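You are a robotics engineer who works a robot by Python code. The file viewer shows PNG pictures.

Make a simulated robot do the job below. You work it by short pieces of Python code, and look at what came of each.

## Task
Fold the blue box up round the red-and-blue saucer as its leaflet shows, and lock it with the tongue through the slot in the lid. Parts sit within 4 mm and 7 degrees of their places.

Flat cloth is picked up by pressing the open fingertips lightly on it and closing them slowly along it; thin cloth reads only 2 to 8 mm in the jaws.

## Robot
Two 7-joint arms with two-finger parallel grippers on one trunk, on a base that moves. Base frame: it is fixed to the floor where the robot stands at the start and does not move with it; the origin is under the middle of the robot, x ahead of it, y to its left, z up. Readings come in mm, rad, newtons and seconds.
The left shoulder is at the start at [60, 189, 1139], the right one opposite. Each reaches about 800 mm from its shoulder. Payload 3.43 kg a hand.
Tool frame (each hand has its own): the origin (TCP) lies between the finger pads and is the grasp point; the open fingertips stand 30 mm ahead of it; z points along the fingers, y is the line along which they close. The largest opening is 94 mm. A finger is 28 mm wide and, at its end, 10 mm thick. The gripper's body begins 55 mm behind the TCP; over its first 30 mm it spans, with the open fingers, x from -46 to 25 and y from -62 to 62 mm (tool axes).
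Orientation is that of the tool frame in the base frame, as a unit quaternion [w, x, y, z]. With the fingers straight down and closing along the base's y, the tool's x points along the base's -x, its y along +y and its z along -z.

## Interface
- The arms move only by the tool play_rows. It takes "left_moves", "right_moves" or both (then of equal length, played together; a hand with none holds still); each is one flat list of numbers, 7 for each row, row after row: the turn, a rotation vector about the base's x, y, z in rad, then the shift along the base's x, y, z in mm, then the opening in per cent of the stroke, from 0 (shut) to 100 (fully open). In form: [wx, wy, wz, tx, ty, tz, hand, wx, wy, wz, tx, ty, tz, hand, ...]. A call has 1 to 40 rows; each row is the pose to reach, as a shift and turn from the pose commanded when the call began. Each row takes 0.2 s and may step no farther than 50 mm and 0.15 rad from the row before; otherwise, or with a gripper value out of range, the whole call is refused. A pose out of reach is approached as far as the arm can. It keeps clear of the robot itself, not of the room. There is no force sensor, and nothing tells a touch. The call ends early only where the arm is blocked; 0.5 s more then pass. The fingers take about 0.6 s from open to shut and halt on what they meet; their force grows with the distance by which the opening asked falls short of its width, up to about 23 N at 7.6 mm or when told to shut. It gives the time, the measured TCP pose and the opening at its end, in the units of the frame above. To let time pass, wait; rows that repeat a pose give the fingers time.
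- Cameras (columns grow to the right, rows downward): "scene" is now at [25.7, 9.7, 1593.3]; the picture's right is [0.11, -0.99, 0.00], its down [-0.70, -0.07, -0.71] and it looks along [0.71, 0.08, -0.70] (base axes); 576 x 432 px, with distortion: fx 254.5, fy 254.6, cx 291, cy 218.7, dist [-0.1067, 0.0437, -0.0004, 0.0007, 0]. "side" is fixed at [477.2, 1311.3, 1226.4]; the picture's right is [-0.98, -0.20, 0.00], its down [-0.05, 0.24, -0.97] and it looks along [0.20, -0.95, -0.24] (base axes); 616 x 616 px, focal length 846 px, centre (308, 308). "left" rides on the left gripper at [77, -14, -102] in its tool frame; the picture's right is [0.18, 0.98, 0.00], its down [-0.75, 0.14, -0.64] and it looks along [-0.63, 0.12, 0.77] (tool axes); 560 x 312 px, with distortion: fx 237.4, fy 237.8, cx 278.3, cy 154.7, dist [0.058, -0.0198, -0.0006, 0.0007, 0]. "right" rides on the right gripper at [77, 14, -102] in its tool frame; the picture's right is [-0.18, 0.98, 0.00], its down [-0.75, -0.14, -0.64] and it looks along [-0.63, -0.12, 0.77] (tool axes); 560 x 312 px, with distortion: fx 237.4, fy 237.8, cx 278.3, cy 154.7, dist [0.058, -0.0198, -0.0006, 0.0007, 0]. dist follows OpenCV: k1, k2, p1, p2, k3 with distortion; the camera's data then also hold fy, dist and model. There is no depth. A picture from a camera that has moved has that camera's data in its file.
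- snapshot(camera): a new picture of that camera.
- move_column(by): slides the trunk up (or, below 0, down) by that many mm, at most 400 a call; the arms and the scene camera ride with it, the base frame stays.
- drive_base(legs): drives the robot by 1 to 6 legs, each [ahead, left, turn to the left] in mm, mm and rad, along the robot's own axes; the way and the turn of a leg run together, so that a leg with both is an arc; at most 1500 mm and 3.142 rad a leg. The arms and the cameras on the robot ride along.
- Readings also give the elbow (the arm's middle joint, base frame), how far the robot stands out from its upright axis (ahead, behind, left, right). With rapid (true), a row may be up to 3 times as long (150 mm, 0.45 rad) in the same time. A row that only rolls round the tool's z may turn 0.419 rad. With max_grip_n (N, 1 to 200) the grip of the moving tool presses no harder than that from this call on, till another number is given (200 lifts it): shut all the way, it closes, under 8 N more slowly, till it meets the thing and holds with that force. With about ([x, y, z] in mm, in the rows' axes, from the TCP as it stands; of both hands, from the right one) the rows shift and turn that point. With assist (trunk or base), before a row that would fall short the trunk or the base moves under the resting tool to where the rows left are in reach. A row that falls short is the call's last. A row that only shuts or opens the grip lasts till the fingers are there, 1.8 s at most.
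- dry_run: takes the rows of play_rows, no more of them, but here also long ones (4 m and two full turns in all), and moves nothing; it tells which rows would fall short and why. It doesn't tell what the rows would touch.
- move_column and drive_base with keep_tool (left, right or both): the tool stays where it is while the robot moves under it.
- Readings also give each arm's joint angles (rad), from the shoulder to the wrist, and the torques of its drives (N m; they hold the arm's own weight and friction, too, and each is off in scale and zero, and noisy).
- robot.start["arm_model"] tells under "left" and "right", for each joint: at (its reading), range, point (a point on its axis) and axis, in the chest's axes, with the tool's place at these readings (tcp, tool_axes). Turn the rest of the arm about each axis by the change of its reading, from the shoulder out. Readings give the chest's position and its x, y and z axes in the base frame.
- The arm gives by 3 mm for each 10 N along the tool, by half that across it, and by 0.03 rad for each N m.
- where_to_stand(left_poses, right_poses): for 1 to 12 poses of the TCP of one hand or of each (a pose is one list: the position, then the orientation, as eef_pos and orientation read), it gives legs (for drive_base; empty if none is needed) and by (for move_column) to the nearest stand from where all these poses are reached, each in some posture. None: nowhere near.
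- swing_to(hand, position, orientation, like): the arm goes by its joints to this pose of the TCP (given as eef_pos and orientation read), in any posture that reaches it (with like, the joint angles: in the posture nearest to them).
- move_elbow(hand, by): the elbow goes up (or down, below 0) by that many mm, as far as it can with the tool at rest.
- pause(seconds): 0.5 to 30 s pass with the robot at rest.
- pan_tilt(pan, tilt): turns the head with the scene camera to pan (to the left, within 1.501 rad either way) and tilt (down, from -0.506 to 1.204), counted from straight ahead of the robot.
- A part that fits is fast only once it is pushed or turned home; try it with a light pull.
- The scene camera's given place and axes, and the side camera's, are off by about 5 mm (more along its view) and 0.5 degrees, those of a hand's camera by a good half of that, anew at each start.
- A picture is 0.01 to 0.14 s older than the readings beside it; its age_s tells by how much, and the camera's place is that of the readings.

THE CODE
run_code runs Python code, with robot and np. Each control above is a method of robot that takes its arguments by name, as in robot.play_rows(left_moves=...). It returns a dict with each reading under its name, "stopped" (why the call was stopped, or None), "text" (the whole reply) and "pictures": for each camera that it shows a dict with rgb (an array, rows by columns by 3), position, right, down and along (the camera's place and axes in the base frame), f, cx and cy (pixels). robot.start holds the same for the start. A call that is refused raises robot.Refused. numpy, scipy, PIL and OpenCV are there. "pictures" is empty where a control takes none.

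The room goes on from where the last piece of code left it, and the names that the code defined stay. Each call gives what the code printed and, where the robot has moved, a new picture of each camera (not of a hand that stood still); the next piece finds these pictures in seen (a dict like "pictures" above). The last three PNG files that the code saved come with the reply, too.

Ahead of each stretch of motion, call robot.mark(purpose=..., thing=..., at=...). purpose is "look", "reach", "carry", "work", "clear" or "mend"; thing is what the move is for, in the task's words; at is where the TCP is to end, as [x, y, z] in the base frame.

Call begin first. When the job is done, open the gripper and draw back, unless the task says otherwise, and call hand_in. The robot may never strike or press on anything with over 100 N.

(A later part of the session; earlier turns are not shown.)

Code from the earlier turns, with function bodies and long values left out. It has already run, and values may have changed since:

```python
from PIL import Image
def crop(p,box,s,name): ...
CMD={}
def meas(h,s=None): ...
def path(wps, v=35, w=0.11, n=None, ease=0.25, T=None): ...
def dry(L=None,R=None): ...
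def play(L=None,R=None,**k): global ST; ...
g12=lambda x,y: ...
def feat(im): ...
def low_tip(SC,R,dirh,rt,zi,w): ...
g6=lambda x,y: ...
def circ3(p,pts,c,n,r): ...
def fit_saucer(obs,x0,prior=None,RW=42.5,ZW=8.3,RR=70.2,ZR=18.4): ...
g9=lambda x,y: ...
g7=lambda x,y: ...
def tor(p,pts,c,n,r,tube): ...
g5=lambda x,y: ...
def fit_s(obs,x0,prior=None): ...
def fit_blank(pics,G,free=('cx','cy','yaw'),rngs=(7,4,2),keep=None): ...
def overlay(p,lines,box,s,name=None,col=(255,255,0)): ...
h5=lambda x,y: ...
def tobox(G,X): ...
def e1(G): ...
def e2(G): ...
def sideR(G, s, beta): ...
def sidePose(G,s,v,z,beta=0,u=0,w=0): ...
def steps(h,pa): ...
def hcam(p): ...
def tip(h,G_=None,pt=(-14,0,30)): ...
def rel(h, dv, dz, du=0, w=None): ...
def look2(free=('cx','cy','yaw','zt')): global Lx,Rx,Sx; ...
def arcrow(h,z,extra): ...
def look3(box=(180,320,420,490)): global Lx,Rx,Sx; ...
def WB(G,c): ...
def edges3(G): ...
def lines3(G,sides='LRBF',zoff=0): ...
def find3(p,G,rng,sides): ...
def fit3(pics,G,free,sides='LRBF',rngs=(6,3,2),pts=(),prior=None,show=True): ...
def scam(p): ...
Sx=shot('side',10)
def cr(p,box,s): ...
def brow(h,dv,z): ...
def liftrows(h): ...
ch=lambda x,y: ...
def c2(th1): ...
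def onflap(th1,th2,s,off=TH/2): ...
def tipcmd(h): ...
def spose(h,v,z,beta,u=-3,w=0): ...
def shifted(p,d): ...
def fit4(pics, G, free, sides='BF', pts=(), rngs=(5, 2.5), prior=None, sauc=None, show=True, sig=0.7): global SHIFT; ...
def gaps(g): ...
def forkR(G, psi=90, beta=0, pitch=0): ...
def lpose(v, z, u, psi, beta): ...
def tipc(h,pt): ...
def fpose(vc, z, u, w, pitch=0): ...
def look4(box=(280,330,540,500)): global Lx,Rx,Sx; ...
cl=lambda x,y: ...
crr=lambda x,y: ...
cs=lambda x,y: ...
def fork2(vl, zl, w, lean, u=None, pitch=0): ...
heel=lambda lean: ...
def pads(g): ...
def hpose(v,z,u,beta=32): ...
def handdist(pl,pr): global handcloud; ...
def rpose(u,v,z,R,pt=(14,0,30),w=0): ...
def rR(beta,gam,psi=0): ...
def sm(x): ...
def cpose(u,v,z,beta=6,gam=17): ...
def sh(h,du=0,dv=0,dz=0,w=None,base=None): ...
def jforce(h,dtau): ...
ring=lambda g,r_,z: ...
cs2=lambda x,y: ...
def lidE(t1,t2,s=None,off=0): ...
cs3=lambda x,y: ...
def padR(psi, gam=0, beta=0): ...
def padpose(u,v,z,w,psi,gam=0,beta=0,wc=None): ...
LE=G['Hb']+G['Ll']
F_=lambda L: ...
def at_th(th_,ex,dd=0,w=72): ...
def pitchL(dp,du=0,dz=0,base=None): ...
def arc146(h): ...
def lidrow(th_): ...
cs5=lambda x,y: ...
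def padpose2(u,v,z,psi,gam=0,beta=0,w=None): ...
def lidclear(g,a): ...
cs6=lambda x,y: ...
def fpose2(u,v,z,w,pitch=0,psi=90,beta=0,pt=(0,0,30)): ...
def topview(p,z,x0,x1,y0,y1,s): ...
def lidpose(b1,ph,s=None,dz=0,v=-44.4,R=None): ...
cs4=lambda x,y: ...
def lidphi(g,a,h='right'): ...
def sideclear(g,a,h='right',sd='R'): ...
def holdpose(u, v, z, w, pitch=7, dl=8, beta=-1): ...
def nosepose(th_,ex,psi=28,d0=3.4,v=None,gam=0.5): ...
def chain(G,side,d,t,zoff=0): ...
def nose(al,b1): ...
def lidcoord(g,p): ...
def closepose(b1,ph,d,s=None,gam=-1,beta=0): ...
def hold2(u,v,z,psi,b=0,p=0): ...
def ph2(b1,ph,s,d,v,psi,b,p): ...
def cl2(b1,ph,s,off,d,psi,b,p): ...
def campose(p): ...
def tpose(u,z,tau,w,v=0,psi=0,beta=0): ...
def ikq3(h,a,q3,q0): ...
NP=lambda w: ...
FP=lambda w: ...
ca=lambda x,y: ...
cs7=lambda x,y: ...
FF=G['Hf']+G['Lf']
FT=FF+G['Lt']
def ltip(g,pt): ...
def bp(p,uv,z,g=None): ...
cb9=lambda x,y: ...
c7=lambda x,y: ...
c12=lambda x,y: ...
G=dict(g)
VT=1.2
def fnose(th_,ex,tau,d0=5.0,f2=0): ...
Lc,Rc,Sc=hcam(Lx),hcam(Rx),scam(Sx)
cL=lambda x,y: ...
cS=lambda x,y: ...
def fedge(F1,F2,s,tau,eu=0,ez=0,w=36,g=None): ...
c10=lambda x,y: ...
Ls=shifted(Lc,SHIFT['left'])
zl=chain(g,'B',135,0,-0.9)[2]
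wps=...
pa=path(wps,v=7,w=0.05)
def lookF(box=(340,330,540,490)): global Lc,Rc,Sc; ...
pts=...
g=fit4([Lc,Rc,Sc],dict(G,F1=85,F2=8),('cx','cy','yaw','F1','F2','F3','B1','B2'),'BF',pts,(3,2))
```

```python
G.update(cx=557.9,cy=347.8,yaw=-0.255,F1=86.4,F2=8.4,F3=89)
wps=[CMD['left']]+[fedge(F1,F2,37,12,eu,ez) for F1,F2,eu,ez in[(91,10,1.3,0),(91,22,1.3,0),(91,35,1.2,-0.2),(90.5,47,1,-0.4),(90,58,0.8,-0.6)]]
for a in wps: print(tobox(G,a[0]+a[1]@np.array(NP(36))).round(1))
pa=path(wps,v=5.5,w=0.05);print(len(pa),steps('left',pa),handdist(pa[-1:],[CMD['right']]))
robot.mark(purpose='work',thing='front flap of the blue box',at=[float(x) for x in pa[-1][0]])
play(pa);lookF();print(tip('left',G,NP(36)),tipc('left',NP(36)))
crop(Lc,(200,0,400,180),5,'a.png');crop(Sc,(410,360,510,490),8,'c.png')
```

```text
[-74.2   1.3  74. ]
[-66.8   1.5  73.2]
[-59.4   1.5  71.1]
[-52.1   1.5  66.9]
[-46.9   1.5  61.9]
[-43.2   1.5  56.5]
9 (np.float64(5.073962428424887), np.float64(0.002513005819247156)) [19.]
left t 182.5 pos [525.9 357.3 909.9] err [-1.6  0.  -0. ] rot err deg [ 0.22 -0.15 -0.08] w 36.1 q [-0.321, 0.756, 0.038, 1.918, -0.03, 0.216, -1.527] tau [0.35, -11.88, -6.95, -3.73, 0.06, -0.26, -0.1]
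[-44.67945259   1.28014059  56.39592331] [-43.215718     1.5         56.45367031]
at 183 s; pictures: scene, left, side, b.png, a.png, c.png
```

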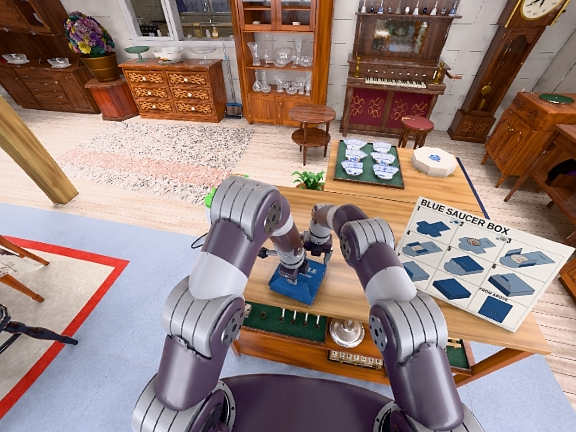

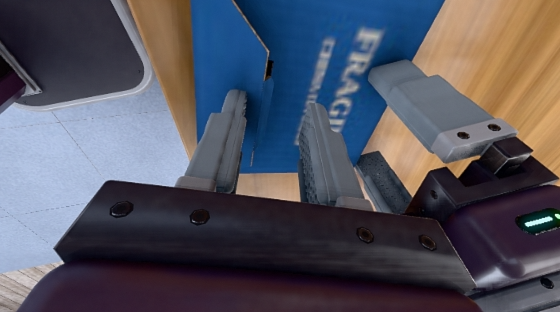

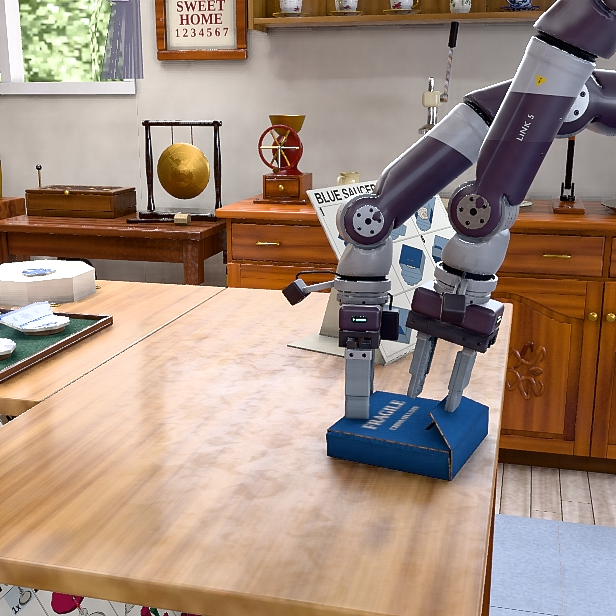

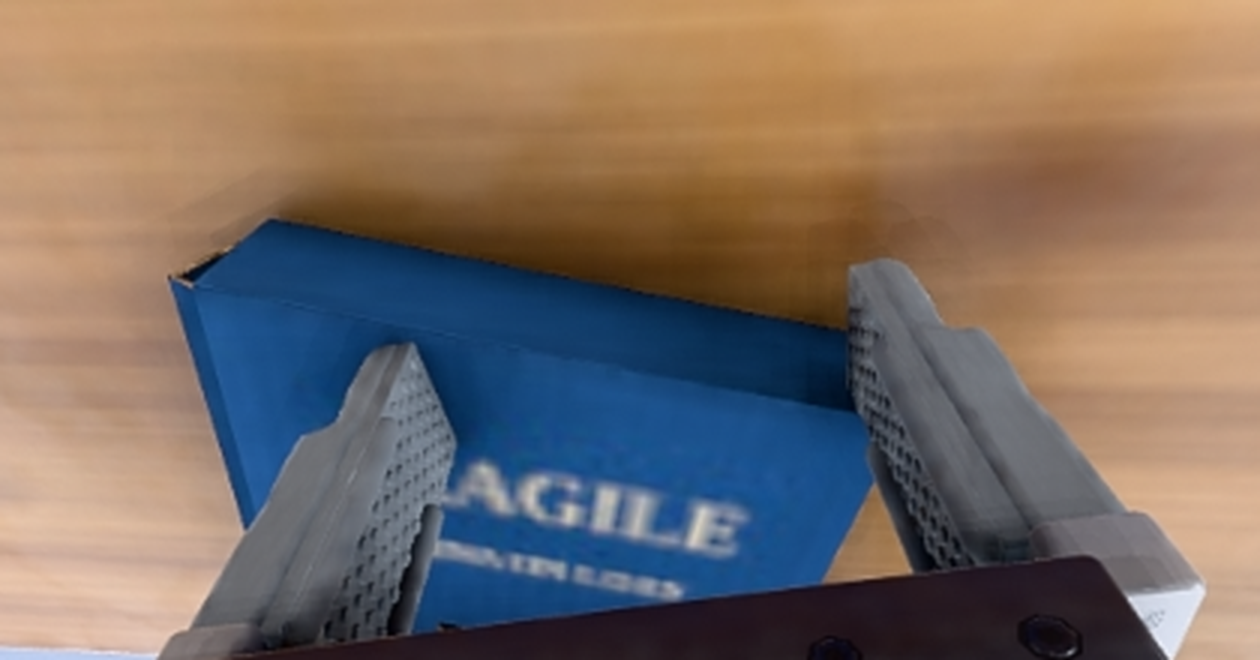

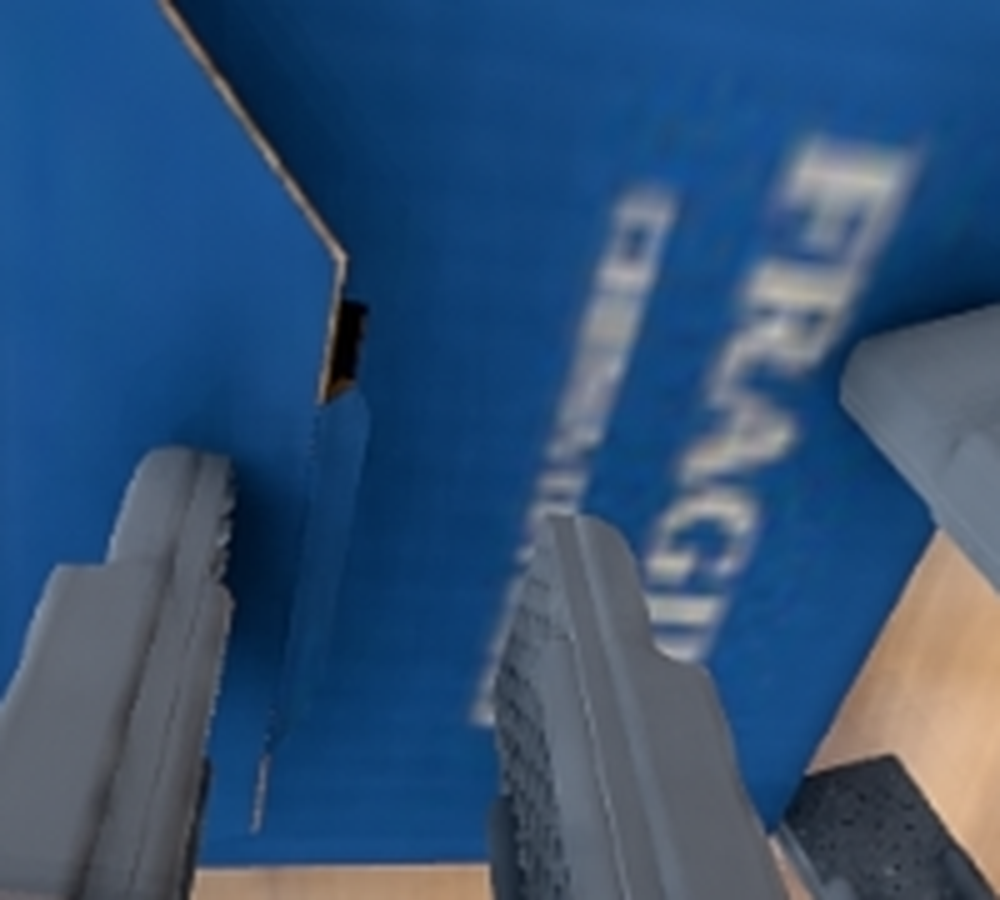

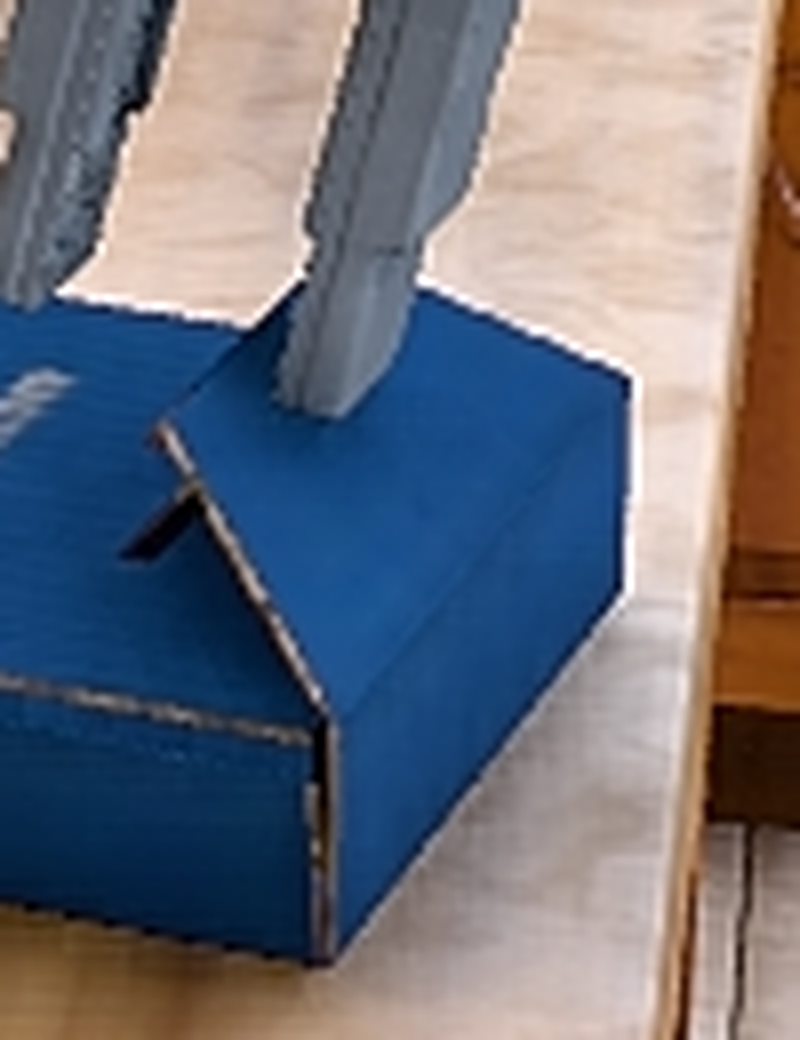

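```python
c5=lambda x,y:np.array((200+x/5-.5,y/5-.5)); c8=lambda x,y:np.array((410+x/8-.5,360+y/8-.5))
pts=[(Lc,'F',(FF,G['Wn']),c5(343,259)),(Lc,'F',(FF,25),c5(323,402)),(Lc,'F',(FF,-G['Wn']),c5(256,832)),(Lc,'F',(FF,-25),c5(266,757)),
     (Sc,'F',(G['Hf'],G['Wf']),c8(330,712)),(Sc,'F',(0.01,G['Wf']),c8(326,962)),(Sc,'F',(FF,G['Wn']),c8(163,425)),(Sc,'F',(G['Hf'],-G['Wf']),c8(628,378))]
g=fit4([Lc,Rc,Sc],dict(G,F1=89,F2=58),('cx','cy','yaw','F1','F2','B1','B2'),'BF',pts,(3,2))
print(ltip(g,NP(36)),[np.round(chain(g,'F',d,0),1) for d in(G['Hf'],FF,FT)])
Ls=shifted(Lc,SHIFT['left'])
crop(Lc,(240,40,300,170),8,'b.png')
overlay(Ls,lines3(g,'F'),(240,40,300,170),8,'a.png')
zl=chain(g,'B',135,0,-0.9)[2];print(zl,bp(Ls,c5(369,303),zl,g),bp(Ls,c5(358,380),zl,g))
zt_=chain(g,'F',FT,0,-0.9)[2];print(np.round(chain(g,'F',FT,0,-0.9),1),bp(Ls,c5(371,415),zt_,g),bp(Ls,c5(320,690),zt_,g))
```

```text
cx=558.0±0.5 cy=348.2±0.6 yaw=-0.2585±0.003 F1=92.6±1.1 F2=52.1±1.6 B1=88.3±1.7 B2=91.7±1.7 [11, 16, 38] rms 0.42 shifts [ 0.1  0.5 -0.2 -0.1 -0.6  0.5 -0.   0.   0. ]
point residuals [(-0.1, 0.1), (-0.3, -0.3), (0.0, -0.1), (0.4, -0.8), (-0.1, 1.3), (0.6, 0.2), (0.3, -0.7), (-0.6, -0.4)]
[-44.73757143   1.2131498   56.14682194] [array([-73.3,   0. ,  35.9]), array([-37.4,   0. ,  61.4]), array([-28.5,   0. ,  49.3])]
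34.181051162862154 [-27.   26.6] [-26.8  16.6]
[-27.8   0.   49.8] [-28.4  18.9] [-28.6 -22.8]
at 183 s; pictures: b.png, a.png
```

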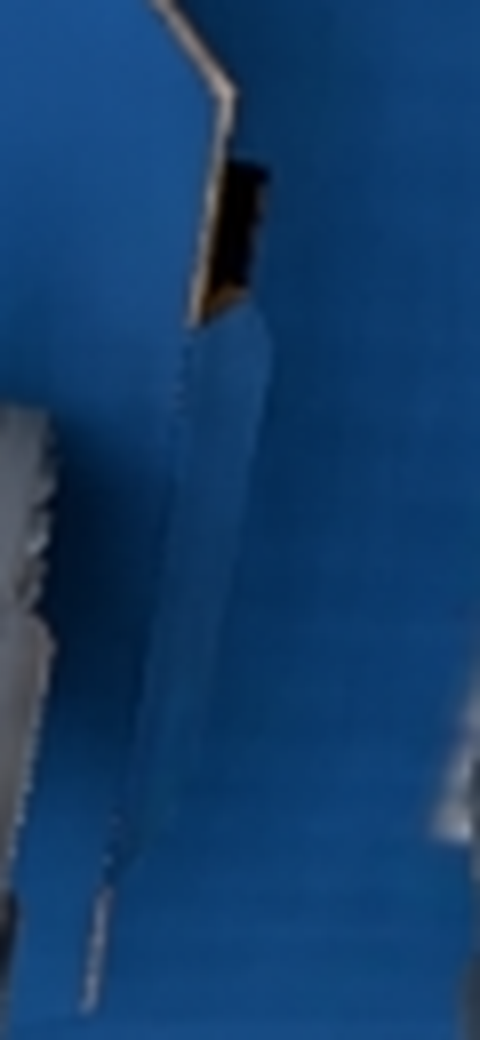

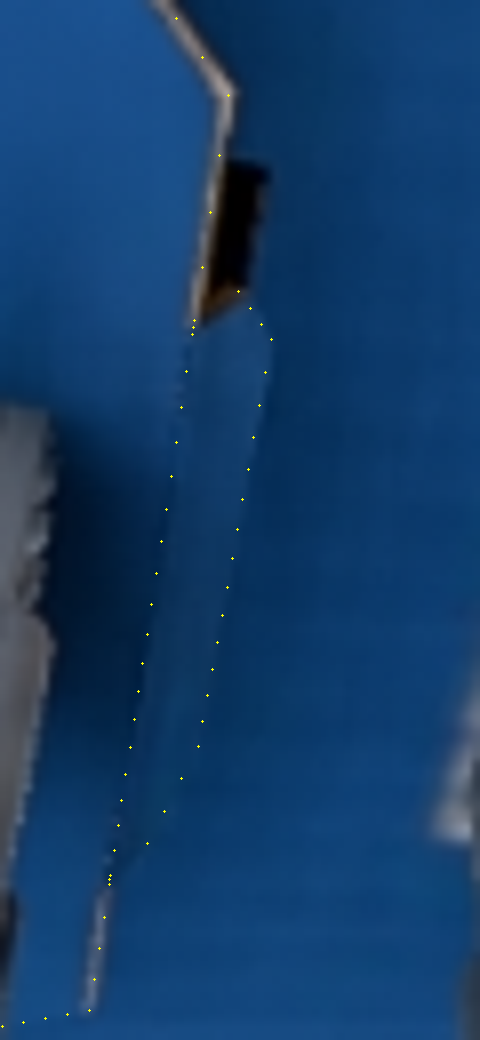

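```python
G.update(cx=557.95,cy=348.0,yaw=-0.256,F1=92.6,F2=52.1)
print(tip('left',G,NP(36)),tipc('left',NP(36)))
wps=[CMD['left']]+[fedge(F1,180-F1-th,35,12,1.3,-0.5) for F1,th in[(90.8,27),(89.5,19.5)]]
for a in wps: print(tobox(G,a[0]+a[1]@np.array(NP(36))).round(1))
pa=path(wps,v=2.8,w=0.05,ease=0);print(len(pa),steps('left',pa),handdist(pa[-1:],[CMD['right']]))
robot.mark(purpose='work',thing='tongue of the front flap, into the slot',at=[float(x) for x in pa[-1][0]])
play(pa);lookF();print(tip('left',G,NP(36)),tipc('left',NP(36)))
crop(Lc,(240,40,300,170),8,'b.png');crop(Lc,(200,0,400,180),5,'a.png');crop(Sc,(410,380,510,490),9,'c.png')
```

```text
[-44.67843833   1.02931775  56.39592331] [-43.21492433   1.25064078  56.45367031]
[-43.2   1.3  56.5]
[-42.4   1.5  52.9]
[-41.2   1.5  48.7]
3 (np.float64(2.6693525982063044), np.float64(0.0008926926686241722)) [17.]
left t 183.4 pos [530.2 356.2 902.7] err [ 0.8 -0.8  0.5] rot err deg [ 0.13 -0.22 -0.03] w 35.8 q [-0.321, 0.778, 0.044, 1.899, -0.03, 0.206, -1.525] tau [0.3, -12.11, -6.53, -2.88, -0.01, -0.17, -0.07]
[-40.18788189   1.01519036  49.17798667] [-41.23070086   1.5         48.71369579]
at 183 s; pictures: scene, left, side, b.png, a.png, c.png
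```

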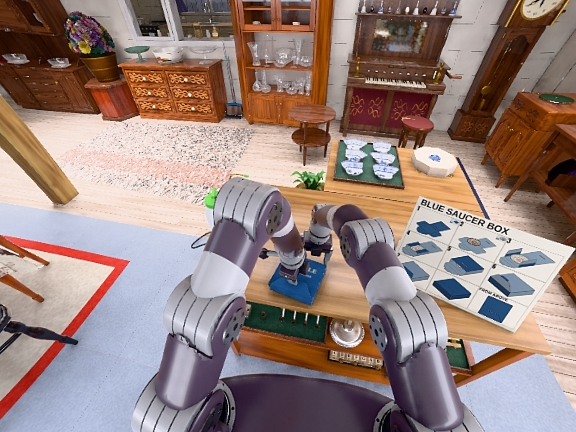

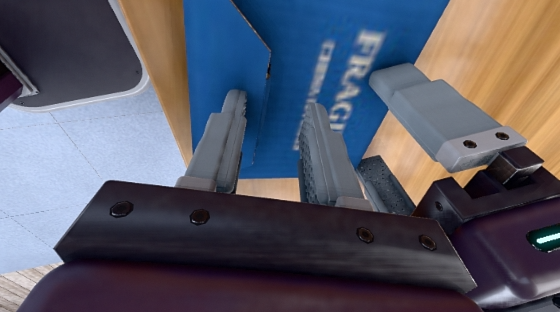

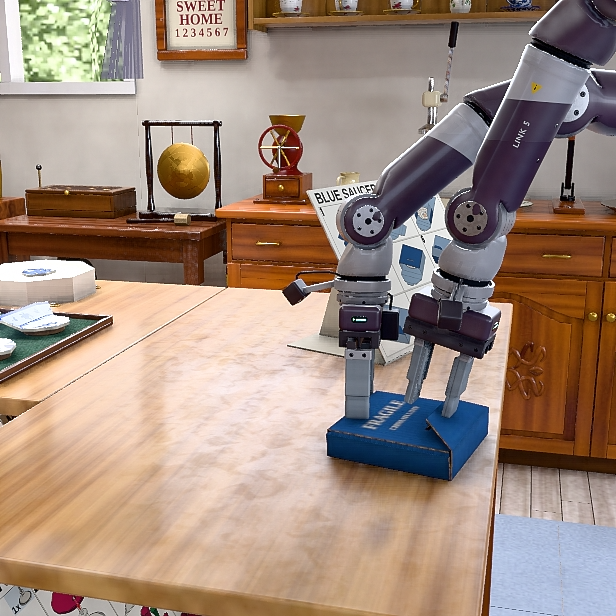

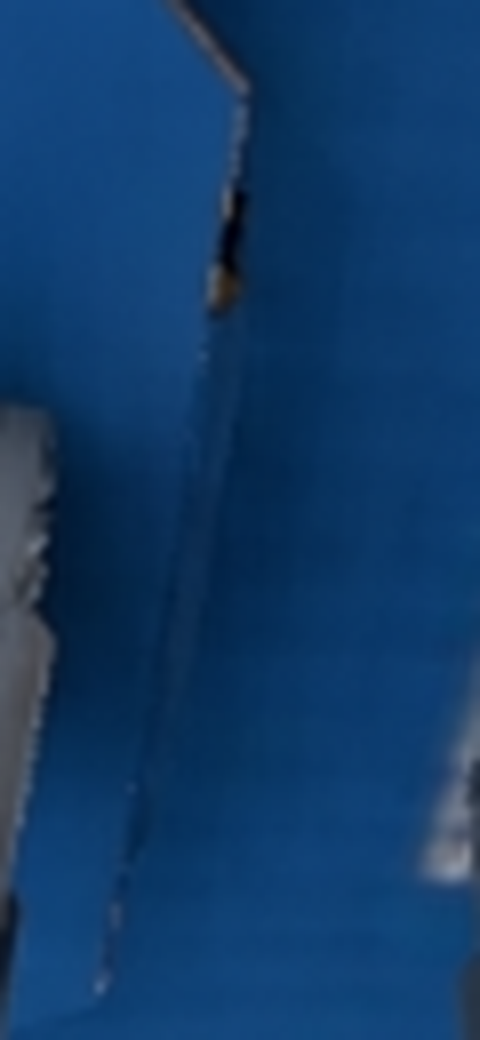

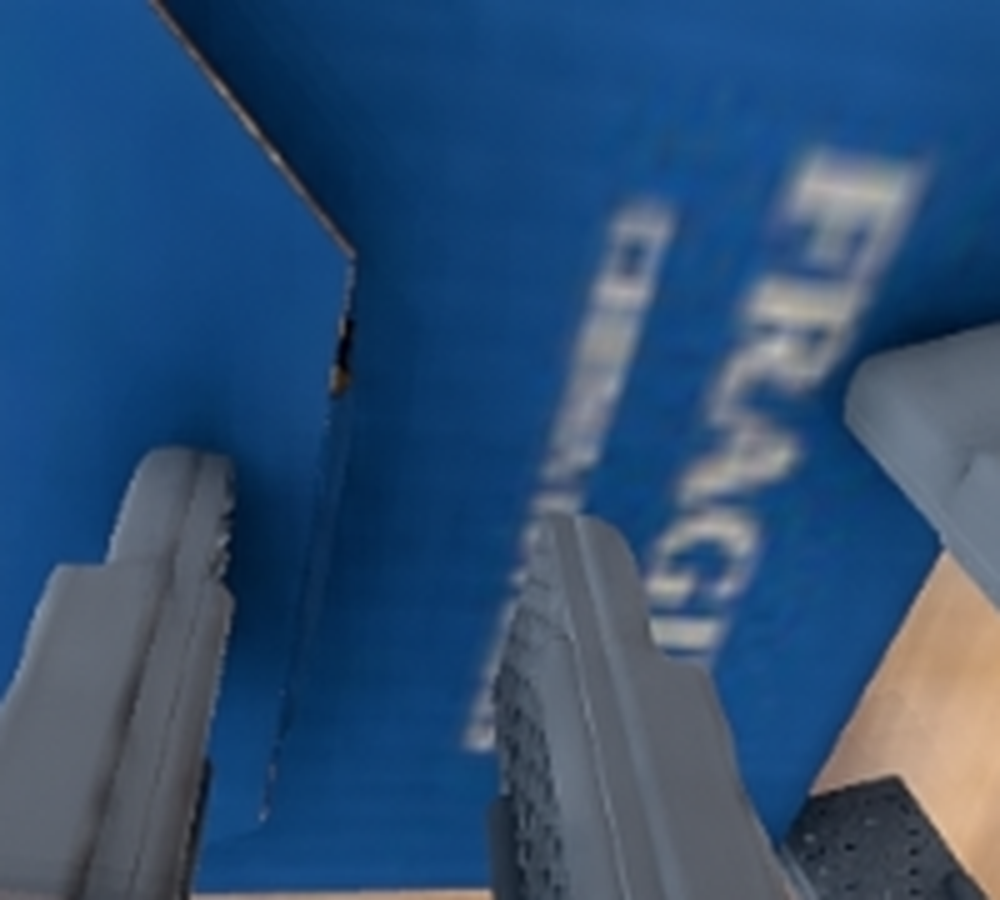

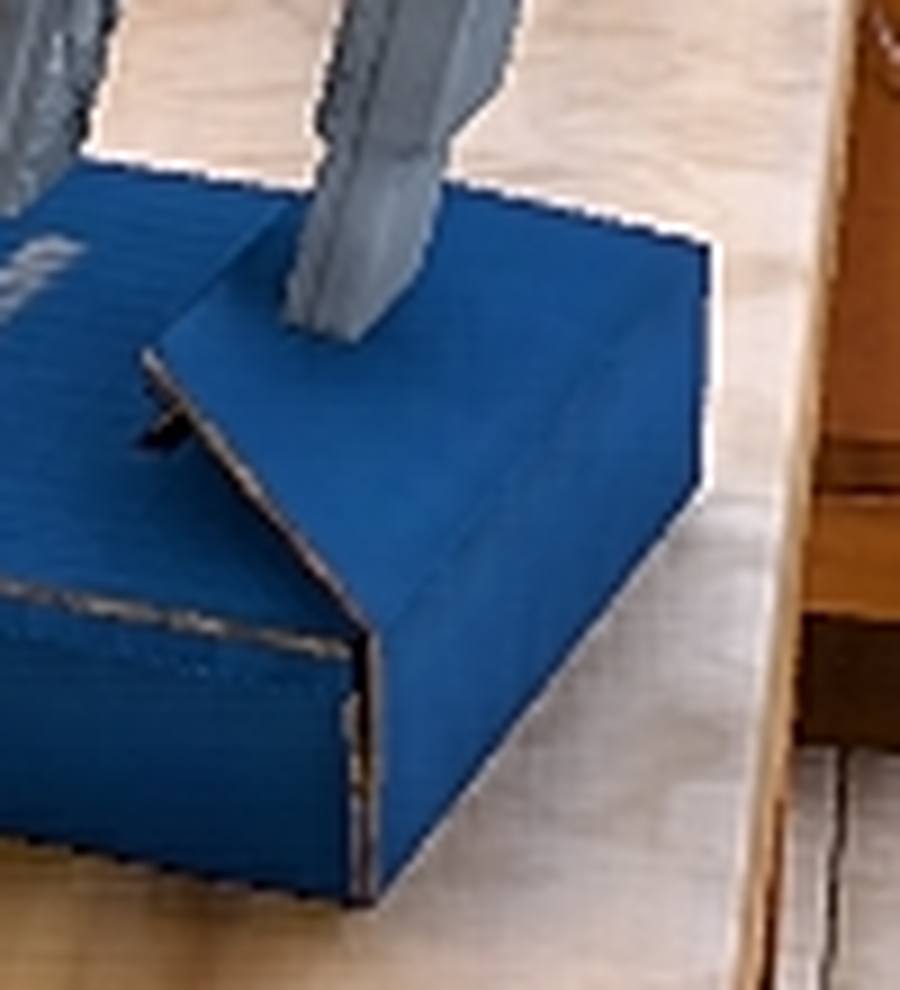

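```python
c9=lambda x,y:np.array((410+x/9-.5,380+y/9-.5))
pts=[(Lc,'F',(FF,G['Wn']),c5(352,256)),(Lc,'F',(FF,25),c5(333,394)),(Lc,'F',(FF,-G['Wn']),c5(263,820)),
     (Sc,'F',(G['Hf'],G['Wf']),c9(372,632)),(Sc,'F',(0.01,G['Wf']),c9(367,903)),(Sc,'F',(FF,G['Wn']),c9(148,354)),(Sc,'F',(G['Hf'],-G['Wf']),c9(706,248))]
g=fit4([Lc,Rc,Sc],dict(G,F1=91,F2=68),('cx','cy','yaw','F1','F2','B1','B2'),'BF',pts,(3,2))
print(ltip(g,NP(36)),[np.round(chain(g,'F',d,0),1) for d in(G['Hf'],FF,FT)],np.round(chain(g,'B',LE,0),1))
Ls=shifted(Lc,SHIFT['left'])
def enh(p,box,s,name,gam=0.6):
    a=np.array(Image.fromarray(p['rgb']).crop(box).resize(((box[2]-box[0])*s,(box[3]-box[1])*s),Image.BICUBIC)).astype(float)
    a=(a/np.percentile(a,99.7)).clip(0,1)**gam*255;Image.fromarray(a.astype('uint8')).save(name);return a.astype('uint8')
enh(Lc,(250,50,290,110),18,'b.png')
slot=lambda g:[WB(g,[chain(g,'B',d,t,-0.9) for d,t in[(LE-44.5,-26.75),(LE-44.5,26.75),(LE-39,26.75),(LE-39,-26.75),(LE-44.5,-26.75)]])]
overlay(Ls,slot(g)+[WB(g,[chain(g,'F',d,t,-0.9) for d,t in[(FF+.01,25),(FF+7,25),(FT,19),(FT,-19)]])],(250,50,290,110),18,'a.png')
enh(Sc,(415,405,450,440),24,'c.png')
```

```text
cx=558.2±0.6 cy=348.1±0.6 yaw=-0.2600±0.003 F1=93.3±1.2 F2=64.6±1.6 B1=95.0±1.3 B2=84.5±1.3 [28, 18, 41] rms 0.55 shifts [-0.1  0.5  0.2 -1.5 -0.2  1.7  0.1 -0.   0.1]
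point residuals [(-0.2, -0.6), (-0.7, -0.4), (-0.2, 0.0), (-0.8, -0.0), (0.3, 0.1), (-0.6, -0.2), (-0.9, -0.7)]
[-40.62540744   1.10110247  49.41766073] [array([-72.9,   0. ,  35.9]), array([-32.1,   0. ,  52.5]), array([-26.2,   0. ,  38.7])] [-73.8   0.   34.2]
at 183 s; pictures: b.png, a.png, c.png
```

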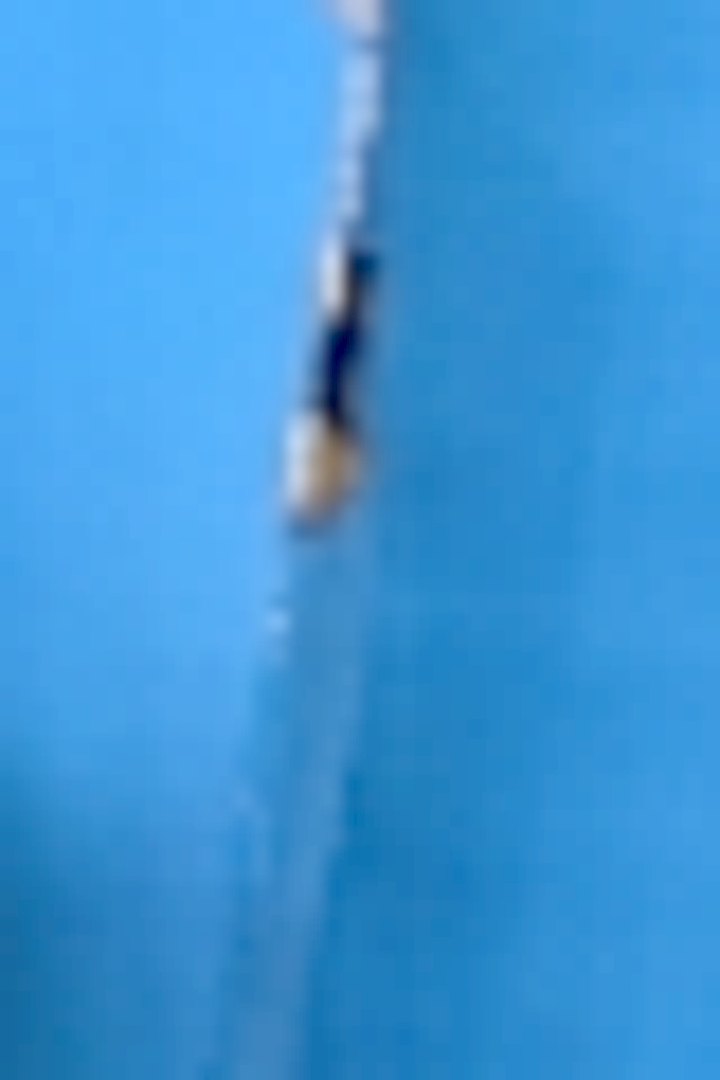

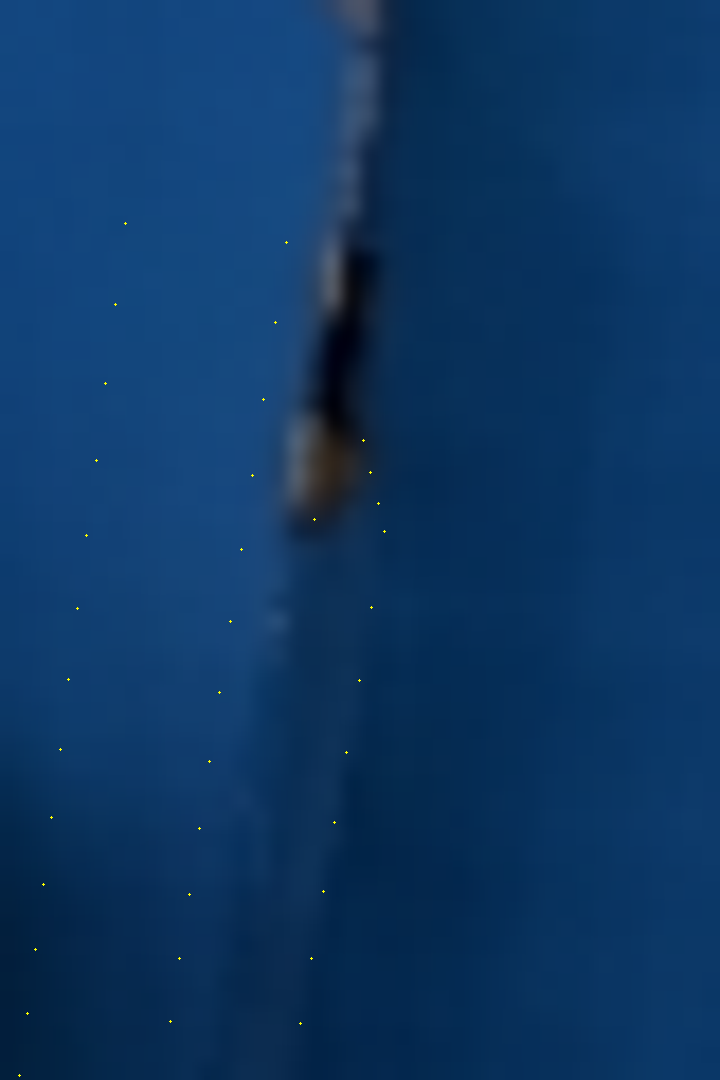

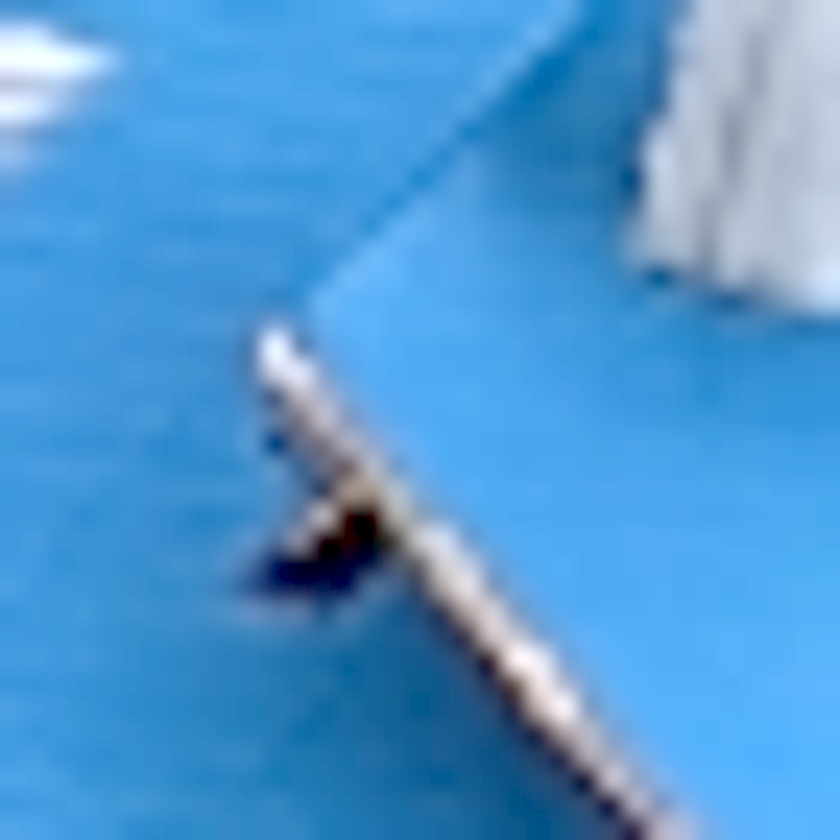

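```python
pa=[sh('left',du=-1.6,dz=-0.8),sh('left',du=-2.8,dz=-2.0)]
play(pa);lookF();print(tip('left',G,NP(36)),tipc('left',NP(36)))
enh(Lc,(250,50,290,110),18,'b.png');crop(Lc,(200,0,400,180),5,'a.png');crop(Sc,(410,380,510,490),9,'c.png')
```

```text
left t 184.1 pos [527.  357.3 899.6] err [ 0.3 -0.4 -0.6] rot err deg [ 0.03 -0.28  0.05] w 35.6 q [-0.321, 0.778, 0.049, 1.908, -0.031, 0.192, -1.525] tau [0.32, -12.23, -6.38, -1.76, -0.05, 0.02, -0.04]
[-43.5143301    1.20694777  46.06162058] [-44.03070086   1.5         46.71369579]
at 184 s; pictures: scene, side, b.png, a.png, c.png
```

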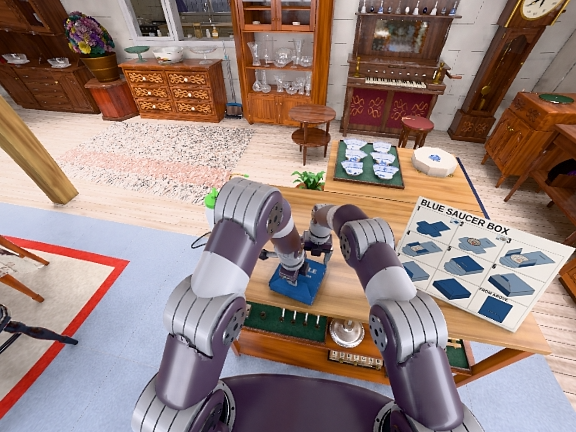

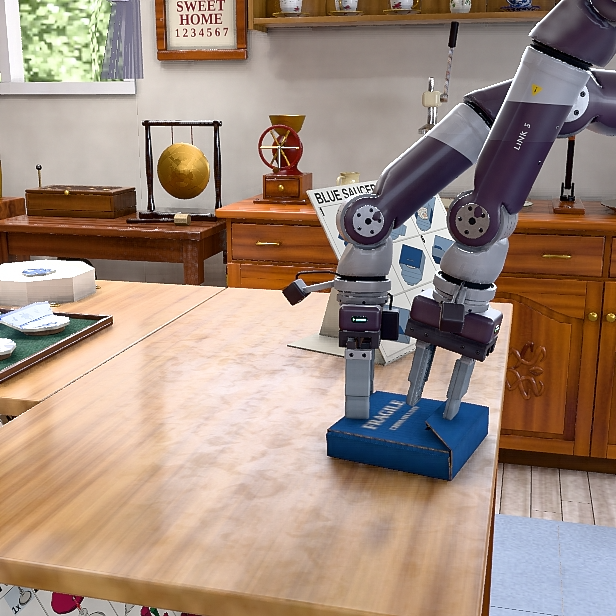

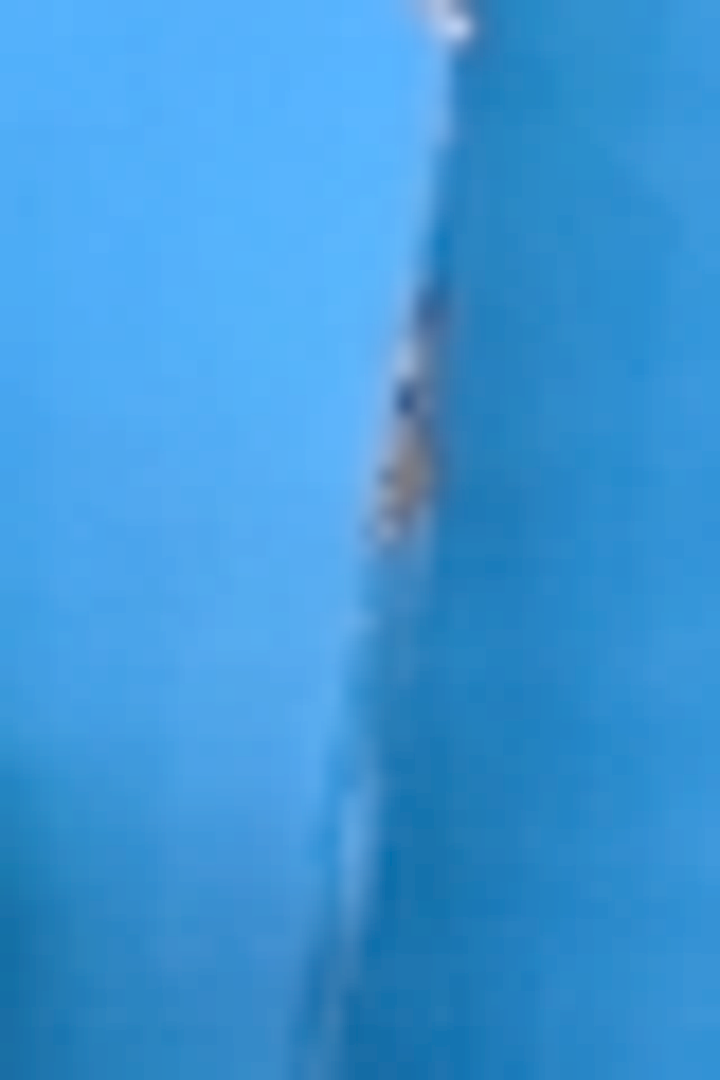

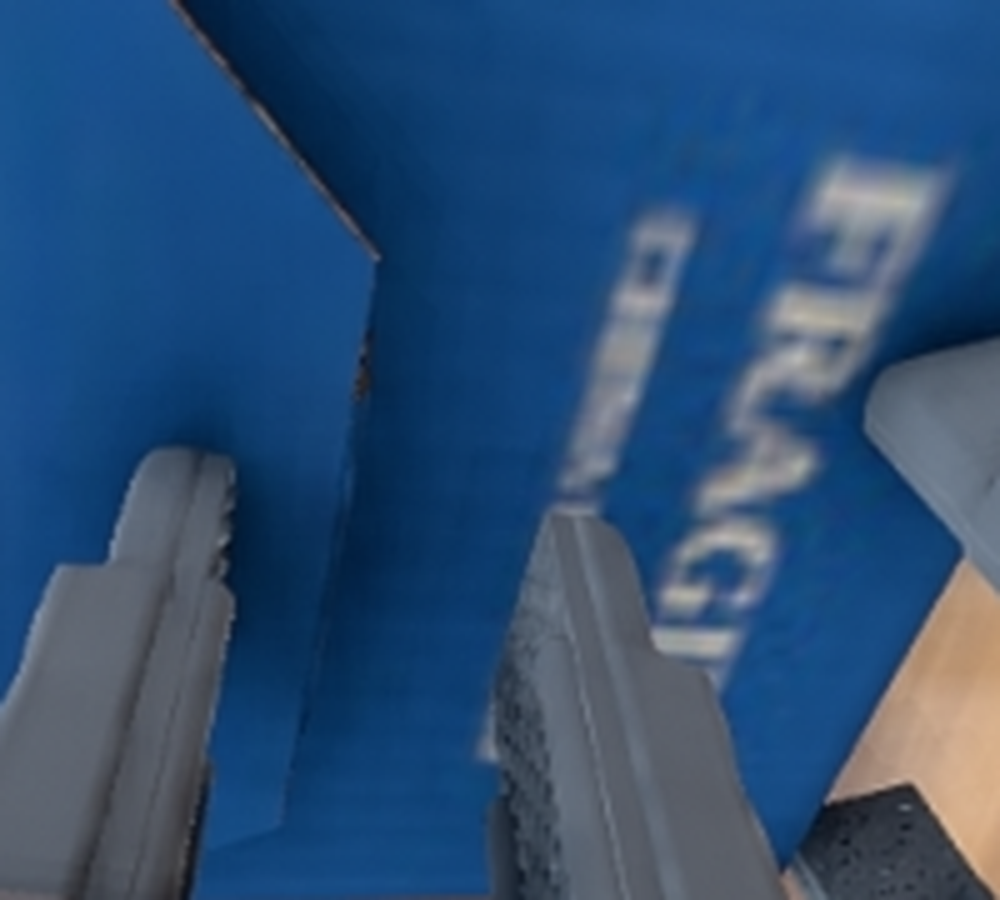

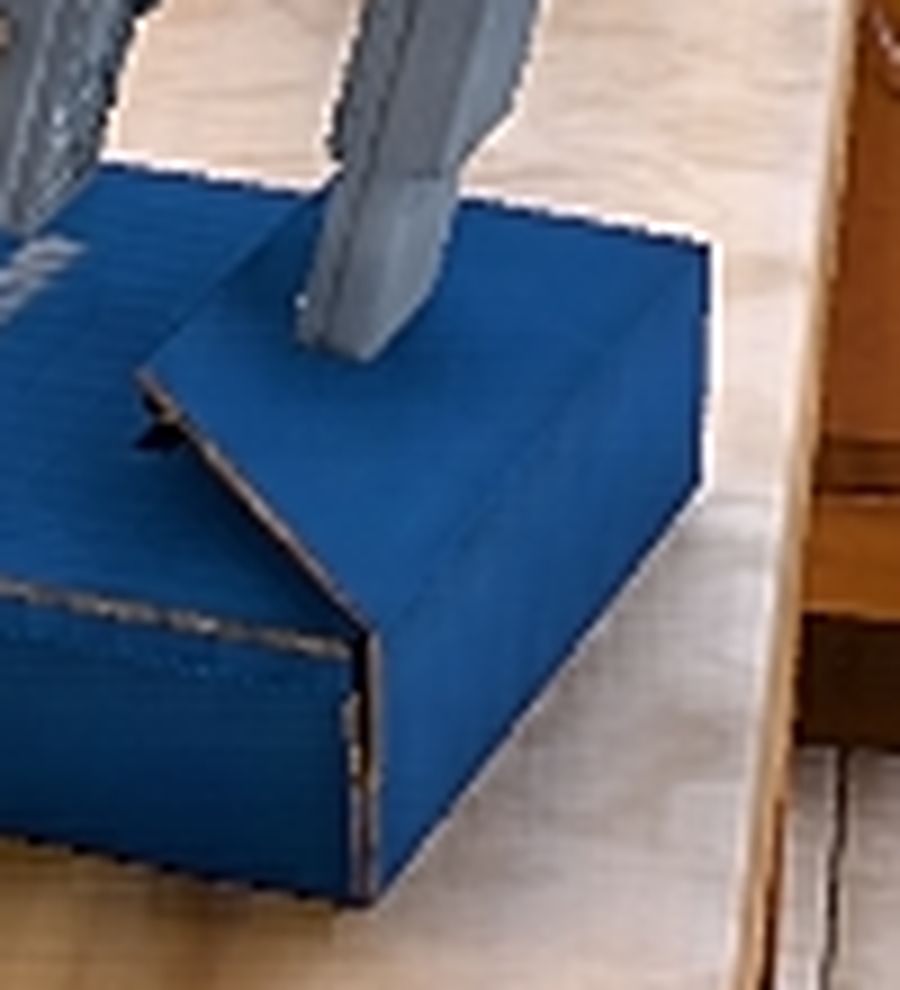

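```python
pa=[tpose(u,z,tau,w,VT) for u,z,tau,w in[(-44.2,47.3,11,36),(-44.4,48.2,9,32),(-44.6,48.6,6.5,28),(-44.7,48.6,4,24),(-44.8,48.6,2.5,20),(-45.0,48.4,2,16),(-45.8,47.8,2,16),(-46.8,47.0,2,16)]]
print(steps('left',pa),handdist(pa,[CMD['right']]),dry(pa))
robot.mark(purpose='work',thing='tongue of the front flap, over the slot',at=[float(x) for x in pa[-1][0]])
play(pa);lookF();w_=meas('left')[2];print(tip('left',G,NP(w_)),tip('left',G,FP(w_)),tipc('left',NP(16)))
enh(Lc,(270,50,310,110),18,'b.png');crop(Lc,(200,0,400,180),5,'a.png');crop(Sc,(410,380,510,490),9,'c.png')
```

```text
(np.float64(1.9645961368938833), np.float64(0.043633231299858265)) [18. 17. 15. 13. 13. 14. 15. 16.] every row is in reach
left t 186.0 pos [520.2 360.5 898.3] err [ 0.4  1.  -0.1] rot err deg [-0.23  0.07  0.12] w 15.9 q [-0.316, 0.838, 0.007, 1.799, 0.005, 0.459, -1.564] tau [0.29, -12.28, -6.14, -2.03, -0.02, 0.17, -0.1]
[-46.58799821   2.39446788  47.64226616] [-30.69762996   2.43062237  48.19443436] [-46.8   1.5  47.7]
at 186 s; pictures: scene, left, side, b.png, a.png, c.png
```

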